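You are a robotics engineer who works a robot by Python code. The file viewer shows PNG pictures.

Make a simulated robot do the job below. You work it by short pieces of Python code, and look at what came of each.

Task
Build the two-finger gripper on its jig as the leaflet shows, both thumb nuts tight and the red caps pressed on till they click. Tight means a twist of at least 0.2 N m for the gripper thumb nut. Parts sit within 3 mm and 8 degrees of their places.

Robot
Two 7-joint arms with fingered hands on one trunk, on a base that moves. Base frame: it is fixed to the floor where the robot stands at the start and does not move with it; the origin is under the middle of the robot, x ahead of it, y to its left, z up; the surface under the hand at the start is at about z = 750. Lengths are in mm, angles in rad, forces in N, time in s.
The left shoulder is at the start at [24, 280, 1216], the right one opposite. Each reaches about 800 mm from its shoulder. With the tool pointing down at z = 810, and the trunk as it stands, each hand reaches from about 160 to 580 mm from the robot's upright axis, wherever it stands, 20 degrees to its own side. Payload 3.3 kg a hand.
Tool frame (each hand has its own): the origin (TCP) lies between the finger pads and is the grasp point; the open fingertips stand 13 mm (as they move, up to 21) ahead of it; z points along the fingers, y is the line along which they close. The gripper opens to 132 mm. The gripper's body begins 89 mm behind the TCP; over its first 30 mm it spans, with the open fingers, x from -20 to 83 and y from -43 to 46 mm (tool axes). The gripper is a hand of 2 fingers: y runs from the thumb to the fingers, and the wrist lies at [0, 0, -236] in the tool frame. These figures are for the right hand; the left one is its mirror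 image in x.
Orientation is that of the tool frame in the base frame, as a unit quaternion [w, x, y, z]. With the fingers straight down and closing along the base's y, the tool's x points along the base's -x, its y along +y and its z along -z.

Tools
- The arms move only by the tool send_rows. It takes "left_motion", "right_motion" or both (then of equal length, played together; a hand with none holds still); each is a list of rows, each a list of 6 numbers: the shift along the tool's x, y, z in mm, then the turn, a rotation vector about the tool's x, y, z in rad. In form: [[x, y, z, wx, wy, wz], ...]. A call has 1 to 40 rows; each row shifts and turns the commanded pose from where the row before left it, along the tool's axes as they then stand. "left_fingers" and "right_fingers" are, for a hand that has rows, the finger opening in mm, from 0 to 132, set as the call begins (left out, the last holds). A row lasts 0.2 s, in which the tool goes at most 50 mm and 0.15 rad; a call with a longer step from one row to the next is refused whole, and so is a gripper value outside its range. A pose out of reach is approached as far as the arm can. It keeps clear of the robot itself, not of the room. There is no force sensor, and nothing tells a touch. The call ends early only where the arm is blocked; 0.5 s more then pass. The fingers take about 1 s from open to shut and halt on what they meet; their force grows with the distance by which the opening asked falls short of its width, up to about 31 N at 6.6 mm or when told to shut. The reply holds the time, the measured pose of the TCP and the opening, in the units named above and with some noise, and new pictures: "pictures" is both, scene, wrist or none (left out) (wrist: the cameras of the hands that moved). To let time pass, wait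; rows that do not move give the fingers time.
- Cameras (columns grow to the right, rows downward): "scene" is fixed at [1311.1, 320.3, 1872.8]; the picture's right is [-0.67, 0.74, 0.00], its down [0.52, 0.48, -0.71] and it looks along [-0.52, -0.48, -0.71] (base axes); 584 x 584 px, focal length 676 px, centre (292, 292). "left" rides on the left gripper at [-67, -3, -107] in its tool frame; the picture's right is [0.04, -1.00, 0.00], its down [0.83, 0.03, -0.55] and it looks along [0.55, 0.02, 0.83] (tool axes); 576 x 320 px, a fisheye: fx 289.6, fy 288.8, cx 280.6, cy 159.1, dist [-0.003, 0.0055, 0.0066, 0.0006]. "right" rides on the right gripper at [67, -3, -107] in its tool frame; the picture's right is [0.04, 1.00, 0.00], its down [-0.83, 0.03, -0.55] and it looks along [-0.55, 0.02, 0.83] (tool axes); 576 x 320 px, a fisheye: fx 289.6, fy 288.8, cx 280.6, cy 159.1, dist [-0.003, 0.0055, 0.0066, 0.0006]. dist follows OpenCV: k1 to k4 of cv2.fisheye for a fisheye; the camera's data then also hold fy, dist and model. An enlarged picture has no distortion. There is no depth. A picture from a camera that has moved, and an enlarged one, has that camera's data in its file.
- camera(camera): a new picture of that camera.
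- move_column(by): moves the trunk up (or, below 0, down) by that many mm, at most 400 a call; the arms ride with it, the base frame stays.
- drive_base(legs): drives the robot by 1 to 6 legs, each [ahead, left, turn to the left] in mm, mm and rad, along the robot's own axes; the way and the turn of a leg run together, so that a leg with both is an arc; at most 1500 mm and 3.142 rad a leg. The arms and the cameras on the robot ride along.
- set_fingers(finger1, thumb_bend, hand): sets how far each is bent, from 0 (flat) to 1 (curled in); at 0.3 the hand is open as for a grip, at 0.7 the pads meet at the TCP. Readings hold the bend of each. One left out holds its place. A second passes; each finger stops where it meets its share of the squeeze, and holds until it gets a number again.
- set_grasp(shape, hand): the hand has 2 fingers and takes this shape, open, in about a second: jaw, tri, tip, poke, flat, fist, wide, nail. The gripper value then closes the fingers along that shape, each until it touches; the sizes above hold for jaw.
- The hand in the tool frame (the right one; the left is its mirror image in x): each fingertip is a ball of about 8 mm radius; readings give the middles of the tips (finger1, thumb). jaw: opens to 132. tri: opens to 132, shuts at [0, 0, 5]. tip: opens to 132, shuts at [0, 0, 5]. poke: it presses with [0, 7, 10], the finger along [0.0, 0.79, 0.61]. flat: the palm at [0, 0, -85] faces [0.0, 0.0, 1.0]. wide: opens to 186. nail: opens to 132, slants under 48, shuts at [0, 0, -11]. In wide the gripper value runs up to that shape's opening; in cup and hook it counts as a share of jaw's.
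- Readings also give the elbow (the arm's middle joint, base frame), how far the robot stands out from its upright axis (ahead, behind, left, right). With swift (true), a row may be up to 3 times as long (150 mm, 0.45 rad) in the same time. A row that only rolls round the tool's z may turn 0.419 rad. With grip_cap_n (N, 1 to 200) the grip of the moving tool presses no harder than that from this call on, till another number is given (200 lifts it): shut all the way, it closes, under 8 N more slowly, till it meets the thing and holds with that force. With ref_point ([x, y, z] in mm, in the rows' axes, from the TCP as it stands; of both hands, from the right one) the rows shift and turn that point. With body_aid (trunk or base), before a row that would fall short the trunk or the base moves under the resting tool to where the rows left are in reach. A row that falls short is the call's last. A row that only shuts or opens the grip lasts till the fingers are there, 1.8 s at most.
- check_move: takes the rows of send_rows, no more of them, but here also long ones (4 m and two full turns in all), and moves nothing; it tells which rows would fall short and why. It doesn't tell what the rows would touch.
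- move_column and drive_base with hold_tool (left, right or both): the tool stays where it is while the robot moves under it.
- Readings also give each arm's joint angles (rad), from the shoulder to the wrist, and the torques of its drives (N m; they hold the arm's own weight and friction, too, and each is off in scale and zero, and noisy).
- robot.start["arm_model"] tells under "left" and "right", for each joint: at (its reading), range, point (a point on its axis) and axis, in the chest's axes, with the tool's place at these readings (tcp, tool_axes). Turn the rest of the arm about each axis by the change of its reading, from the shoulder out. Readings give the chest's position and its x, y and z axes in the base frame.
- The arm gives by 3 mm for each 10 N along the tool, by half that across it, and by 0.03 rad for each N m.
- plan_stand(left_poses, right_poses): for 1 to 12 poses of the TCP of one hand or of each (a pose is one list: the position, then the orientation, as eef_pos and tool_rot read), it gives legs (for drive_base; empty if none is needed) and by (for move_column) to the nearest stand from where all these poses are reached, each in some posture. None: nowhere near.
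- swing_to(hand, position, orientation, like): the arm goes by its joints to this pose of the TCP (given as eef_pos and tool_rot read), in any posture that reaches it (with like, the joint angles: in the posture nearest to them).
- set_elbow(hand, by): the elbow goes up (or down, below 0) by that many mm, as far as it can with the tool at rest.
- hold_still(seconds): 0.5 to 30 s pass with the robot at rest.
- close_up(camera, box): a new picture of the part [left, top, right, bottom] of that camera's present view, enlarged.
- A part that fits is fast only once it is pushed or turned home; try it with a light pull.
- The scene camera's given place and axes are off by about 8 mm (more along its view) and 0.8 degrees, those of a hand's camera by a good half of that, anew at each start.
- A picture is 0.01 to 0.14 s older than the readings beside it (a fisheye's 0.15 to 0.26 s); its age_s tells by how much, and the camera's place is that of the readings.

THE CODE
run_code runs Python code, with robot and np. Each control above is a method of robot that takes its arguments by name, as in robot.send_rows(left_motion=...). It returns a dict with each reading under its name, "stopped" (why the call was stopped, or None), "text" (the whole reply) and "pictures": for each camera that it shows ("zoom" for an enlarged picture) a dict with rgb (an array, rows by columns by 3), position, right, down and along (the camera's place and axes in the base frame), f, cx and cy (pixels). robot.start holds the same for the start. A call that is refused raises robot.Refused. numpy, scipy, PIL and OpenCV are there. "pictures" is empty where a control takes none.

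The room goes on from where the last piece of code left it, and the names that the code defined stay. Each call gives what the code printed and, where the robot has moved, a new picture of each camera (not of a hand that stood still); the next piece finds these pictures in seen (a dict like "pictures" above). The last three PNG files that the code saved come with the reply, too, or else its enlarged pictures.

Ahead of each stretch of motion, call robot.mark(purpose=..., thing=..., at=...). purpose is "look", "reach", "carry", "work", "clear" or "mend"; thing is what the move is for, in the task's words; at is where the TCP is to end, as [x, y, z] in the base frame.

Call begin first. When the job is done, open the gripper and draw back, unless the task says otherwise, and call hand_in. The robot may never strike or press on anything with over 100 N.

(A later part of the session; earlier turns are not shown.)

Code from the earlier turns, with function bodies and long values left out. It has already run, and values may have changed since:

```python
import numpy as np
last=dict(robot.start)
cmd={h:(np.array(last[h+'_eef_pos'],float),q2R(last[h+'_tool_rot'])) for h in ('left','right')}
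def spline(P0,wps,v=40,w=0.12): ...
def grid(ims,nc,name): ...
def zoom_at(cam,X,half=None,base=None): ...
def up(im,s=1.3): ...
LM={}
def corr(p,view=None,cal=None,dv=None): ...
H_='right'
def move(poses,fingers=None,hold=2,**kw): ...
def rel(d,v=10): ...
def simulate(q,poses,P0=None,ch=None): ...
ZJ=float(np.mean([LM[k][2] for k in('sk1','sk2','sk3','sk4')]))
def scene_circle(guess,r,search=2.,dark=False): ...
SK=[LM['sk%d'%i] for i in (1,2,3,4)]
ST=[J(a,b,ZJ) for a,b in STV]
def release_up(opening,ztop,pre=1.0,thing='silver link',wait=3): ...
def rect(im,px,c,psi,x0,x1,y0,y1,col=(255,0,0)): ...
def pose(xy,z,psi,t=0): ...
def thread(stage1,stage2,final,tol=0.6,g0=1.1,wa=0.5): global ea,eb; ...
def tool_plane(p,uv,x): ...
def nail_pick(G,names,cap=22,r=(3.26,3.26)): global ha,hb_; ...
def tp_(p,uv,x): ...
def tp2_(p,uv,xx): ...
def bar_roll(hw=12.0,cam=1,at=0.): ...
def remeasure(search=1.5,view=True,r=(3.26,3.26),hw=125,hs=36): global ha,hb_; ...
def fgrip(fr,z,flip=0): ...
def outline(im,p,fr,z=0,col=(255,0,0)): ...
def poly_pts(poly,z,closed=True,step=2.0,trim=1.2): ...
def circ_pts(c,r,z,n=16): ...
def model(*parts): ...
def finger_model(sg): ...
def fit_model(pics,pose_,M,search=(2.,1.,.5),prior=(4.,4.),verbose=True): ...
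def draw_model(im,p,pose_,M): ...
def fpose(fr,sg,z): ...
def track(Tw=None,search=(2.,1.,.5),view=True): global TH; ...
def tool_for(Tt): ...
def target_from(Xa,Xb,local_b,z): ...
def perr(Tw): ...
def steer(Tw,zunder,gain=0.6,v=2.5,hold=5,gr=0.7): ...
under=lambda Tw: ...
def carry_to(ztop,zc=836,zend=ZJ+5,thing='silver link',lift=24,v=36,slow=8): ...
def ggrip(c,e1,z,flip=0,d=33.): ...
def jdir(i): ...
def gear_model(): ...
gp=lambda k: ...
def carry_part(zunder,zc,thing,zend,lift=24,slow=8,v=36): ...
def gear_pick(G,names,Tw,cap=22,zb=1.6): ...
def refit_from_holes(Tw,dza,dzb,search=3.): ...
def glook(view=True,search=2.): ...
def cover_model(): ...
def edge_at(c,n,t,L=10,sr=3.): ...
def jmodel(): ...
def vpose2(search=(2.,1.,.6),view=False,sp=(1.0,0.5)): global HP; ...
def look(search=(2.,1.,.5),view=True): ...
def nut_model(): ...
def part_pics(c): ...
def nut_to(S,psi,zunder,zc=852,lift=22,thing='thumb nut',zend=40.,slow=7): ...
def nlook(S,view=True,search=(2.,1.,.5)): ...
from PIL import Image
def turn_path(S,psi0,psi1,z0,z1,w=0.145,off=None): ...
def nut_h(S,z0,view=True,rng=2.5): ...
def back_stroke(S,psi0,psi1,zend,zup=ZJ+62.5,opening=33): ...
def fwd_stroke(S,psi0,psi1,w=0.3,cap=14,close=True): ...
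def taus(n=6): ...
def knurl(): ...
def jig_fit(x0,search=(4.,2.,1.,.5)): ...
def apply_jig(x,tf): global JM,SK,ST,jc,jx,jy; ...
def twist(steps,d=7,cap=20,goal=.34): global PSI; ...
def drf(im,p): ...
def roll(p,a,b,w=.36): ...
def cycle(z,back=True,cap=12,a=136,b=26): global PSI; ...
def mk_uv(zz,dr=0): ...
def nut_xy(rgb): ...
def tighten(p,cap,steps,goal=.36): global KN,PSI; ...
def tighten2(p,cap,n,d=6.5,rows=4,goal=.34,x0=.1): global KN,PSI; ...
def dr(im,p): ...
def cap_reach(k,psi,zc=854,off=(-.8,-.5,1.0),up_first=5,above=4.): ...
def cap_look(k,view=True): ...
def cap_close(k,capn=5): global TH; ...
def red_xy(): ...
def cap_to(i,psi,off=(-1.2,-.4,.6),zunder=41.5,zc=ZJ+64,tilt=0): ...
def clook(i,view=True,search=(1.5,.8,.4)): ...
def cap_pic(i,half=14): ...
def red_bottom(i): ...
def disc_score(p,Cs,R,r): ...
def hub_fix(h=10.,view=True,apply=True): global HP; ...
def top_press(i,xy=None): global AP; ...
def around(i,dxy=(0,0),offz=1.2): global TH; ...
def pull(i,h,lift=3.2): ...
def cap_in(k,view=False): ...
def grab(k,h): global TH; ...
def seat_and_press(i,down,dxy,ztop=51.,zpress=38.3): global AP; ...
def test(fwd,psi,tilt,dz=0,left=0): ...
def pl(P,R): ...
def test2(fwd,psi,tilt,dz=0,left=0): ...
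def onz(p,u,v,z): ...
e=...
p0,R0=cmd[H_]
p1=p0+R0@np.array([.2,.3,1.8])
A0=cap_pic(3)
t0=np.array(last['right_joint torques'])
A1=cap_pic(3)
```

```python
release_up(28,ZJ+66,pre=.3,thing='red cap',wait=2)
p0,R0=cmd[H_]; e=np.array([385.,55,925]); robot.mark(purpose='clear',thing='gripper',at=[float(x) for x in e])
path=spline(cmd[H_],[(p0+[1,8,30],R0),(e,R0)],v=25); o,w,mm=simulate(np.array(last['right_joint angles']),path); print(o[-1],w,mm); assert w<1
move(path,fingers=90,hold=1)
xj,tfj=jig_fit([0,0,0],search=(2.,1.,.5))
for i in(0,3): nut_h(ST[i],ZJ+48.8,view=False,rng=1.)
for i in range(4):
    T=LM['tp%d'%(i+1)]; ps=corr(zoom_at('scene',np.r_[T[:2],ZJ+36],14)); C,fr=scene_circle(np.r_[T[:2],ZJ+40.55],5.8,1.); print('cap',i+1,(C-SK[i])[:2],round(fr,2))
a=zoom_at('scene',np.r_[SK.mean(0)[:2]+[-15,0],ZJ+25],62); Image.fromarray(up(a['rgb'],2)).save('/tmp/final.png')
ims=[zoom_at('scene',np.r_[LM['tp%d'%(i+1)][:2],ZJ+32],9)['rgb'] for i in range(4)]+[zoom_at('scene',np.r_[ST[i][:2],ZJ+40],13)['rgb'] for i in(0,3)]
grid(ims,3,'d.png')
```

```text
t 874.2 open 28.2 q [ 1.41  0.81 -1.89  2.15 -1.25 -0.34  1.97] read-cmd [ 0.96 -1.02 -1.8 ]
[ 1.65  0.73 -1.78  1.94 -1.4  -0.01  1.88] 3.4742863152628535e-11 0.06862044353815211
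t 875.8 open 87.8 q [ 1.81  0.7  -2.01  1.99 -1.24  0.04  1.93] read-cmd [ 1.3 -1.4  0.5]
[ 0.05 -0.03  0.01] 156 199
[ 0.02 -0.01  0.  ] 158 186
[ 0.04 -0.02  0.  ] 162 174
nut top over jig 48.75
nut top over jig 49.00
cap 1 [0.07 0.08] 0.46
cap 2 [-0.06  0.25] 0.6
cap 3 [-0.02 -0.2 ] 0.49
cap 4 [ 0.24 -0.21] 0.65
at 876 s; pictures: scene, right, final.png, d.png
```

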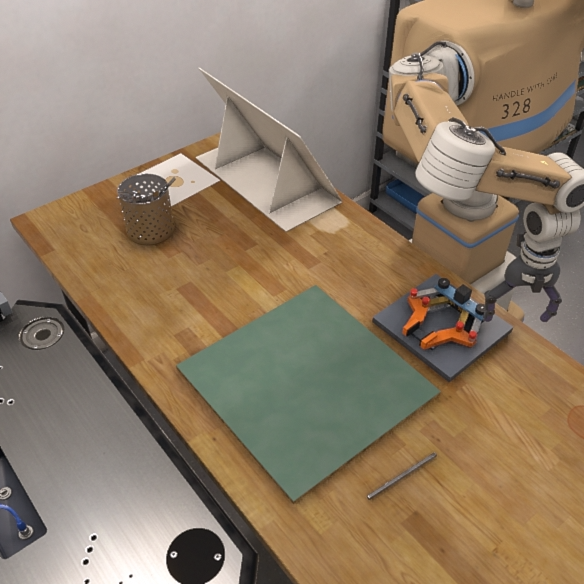

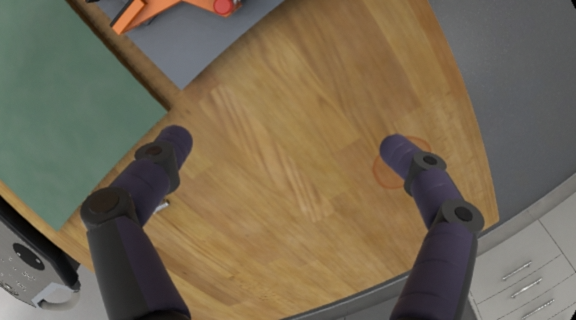

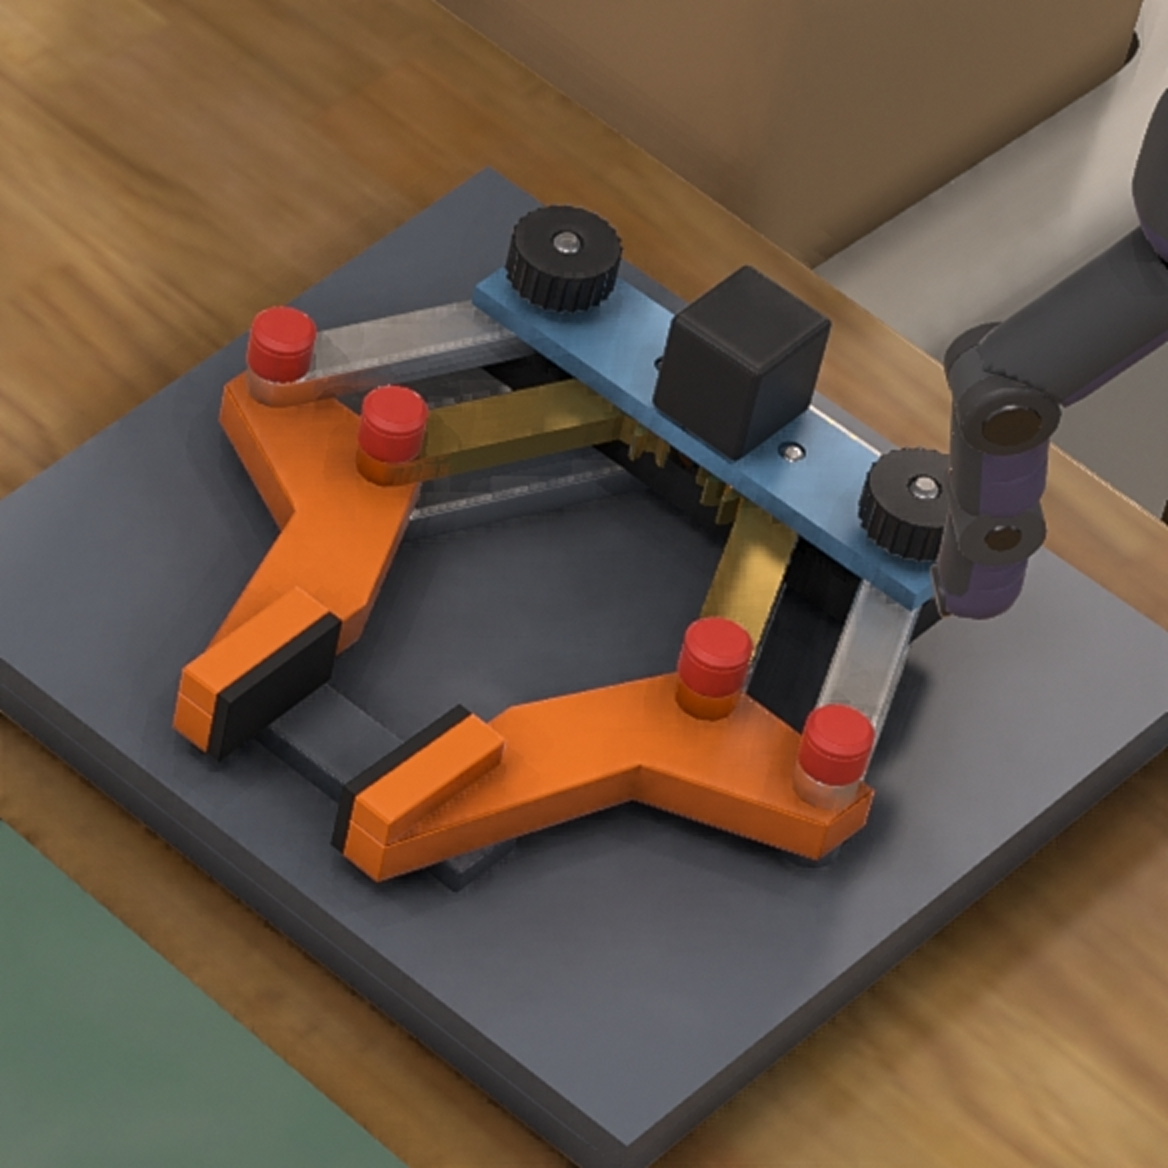

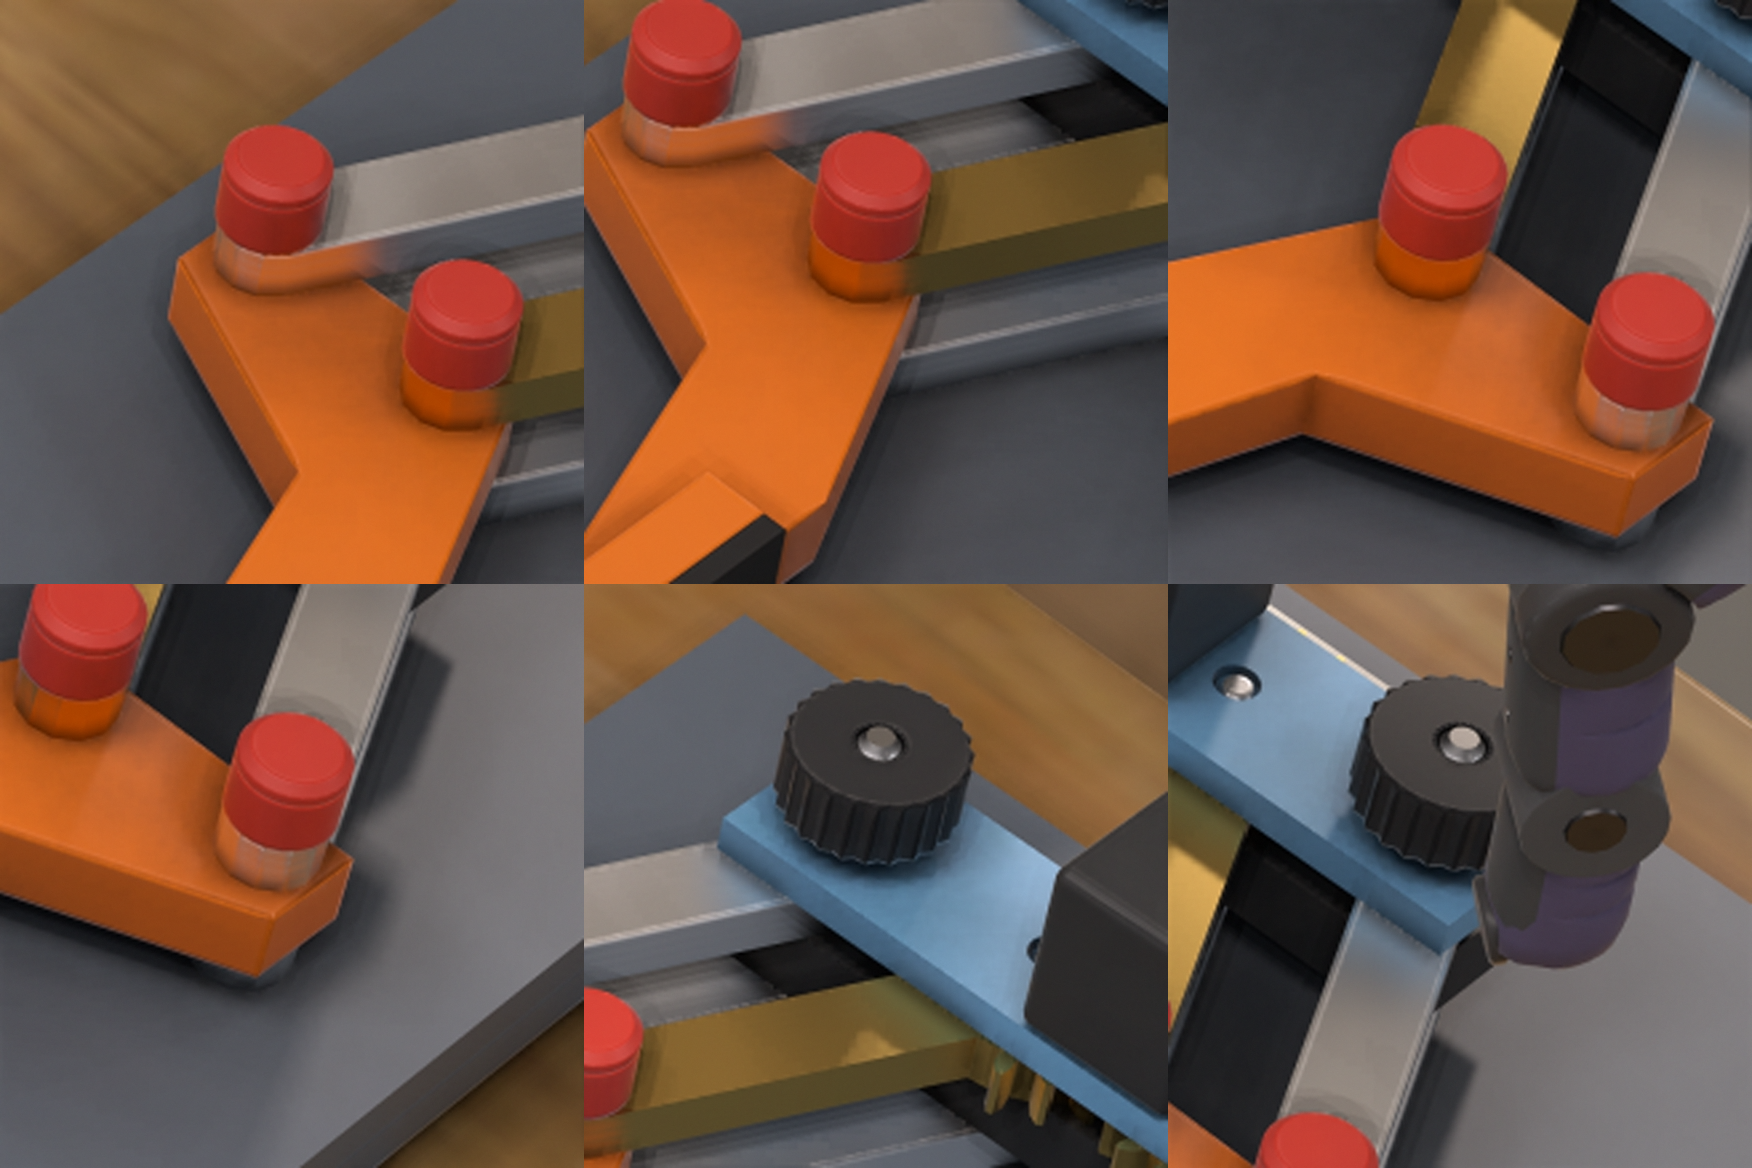

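```python
a=robot.start['pictures']['scene']['rgb']; b=robot.camera(camera='scene')['pictures']['scene']['rgb']
grid([up(a,1.4),up(b,1.4)],2,'cmp.png'); print(last['right_eef_pos'],last['right_opening'],last['left_eef_pos'],last['left_opening'])
```

```text
[386.3, 53.6, 925.5] 87.8 [79.0, 162.5, 1129.1] 131.9
at 876 s; pictures: cmp.png
```

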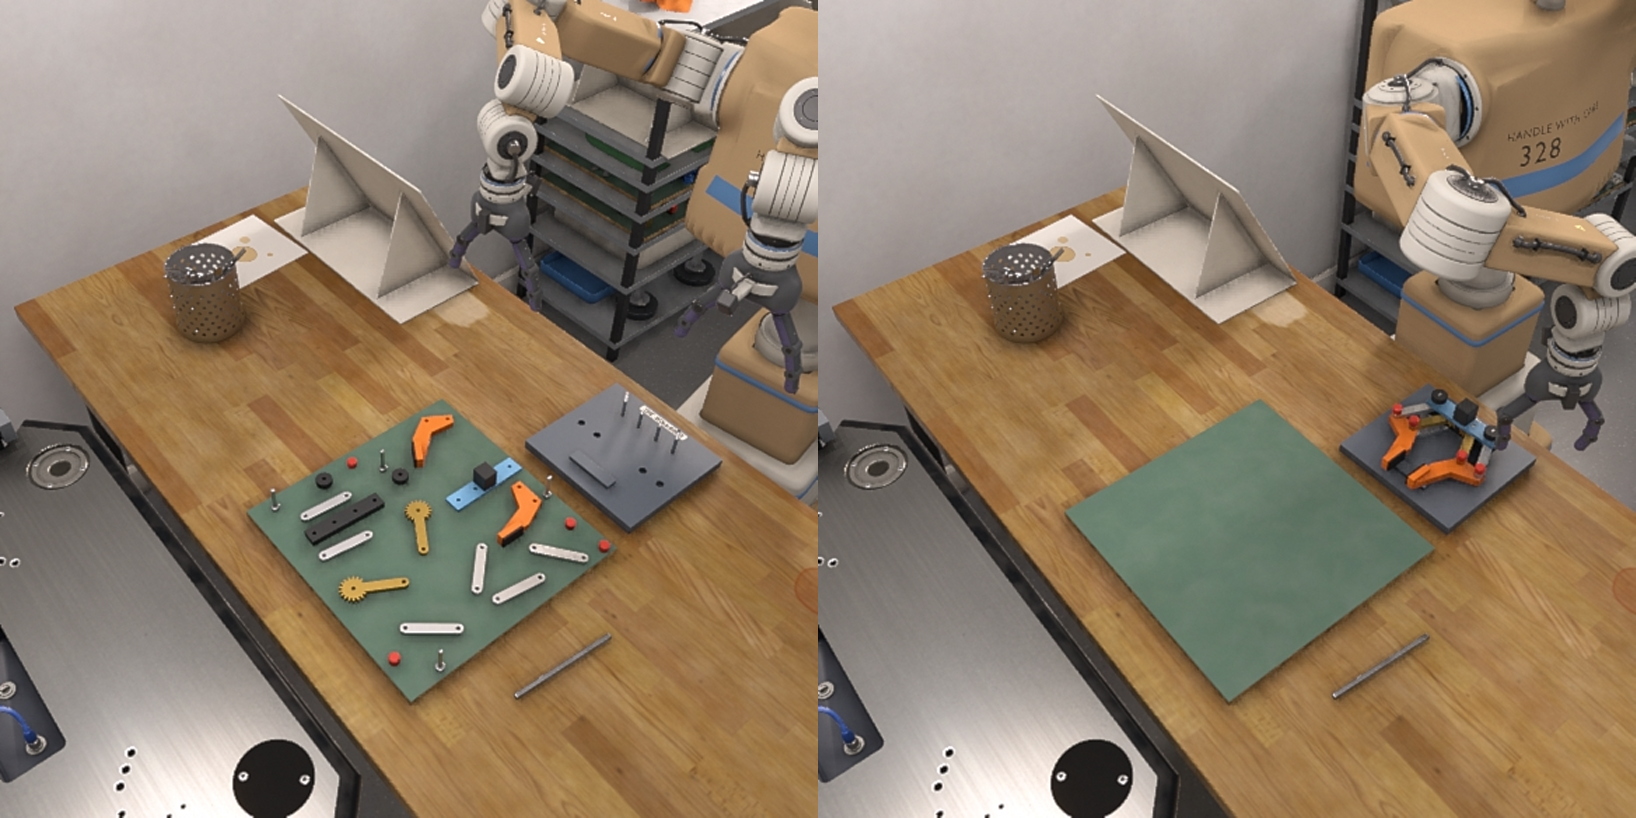

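Request:
hand_in()

```text
Handed in.
```

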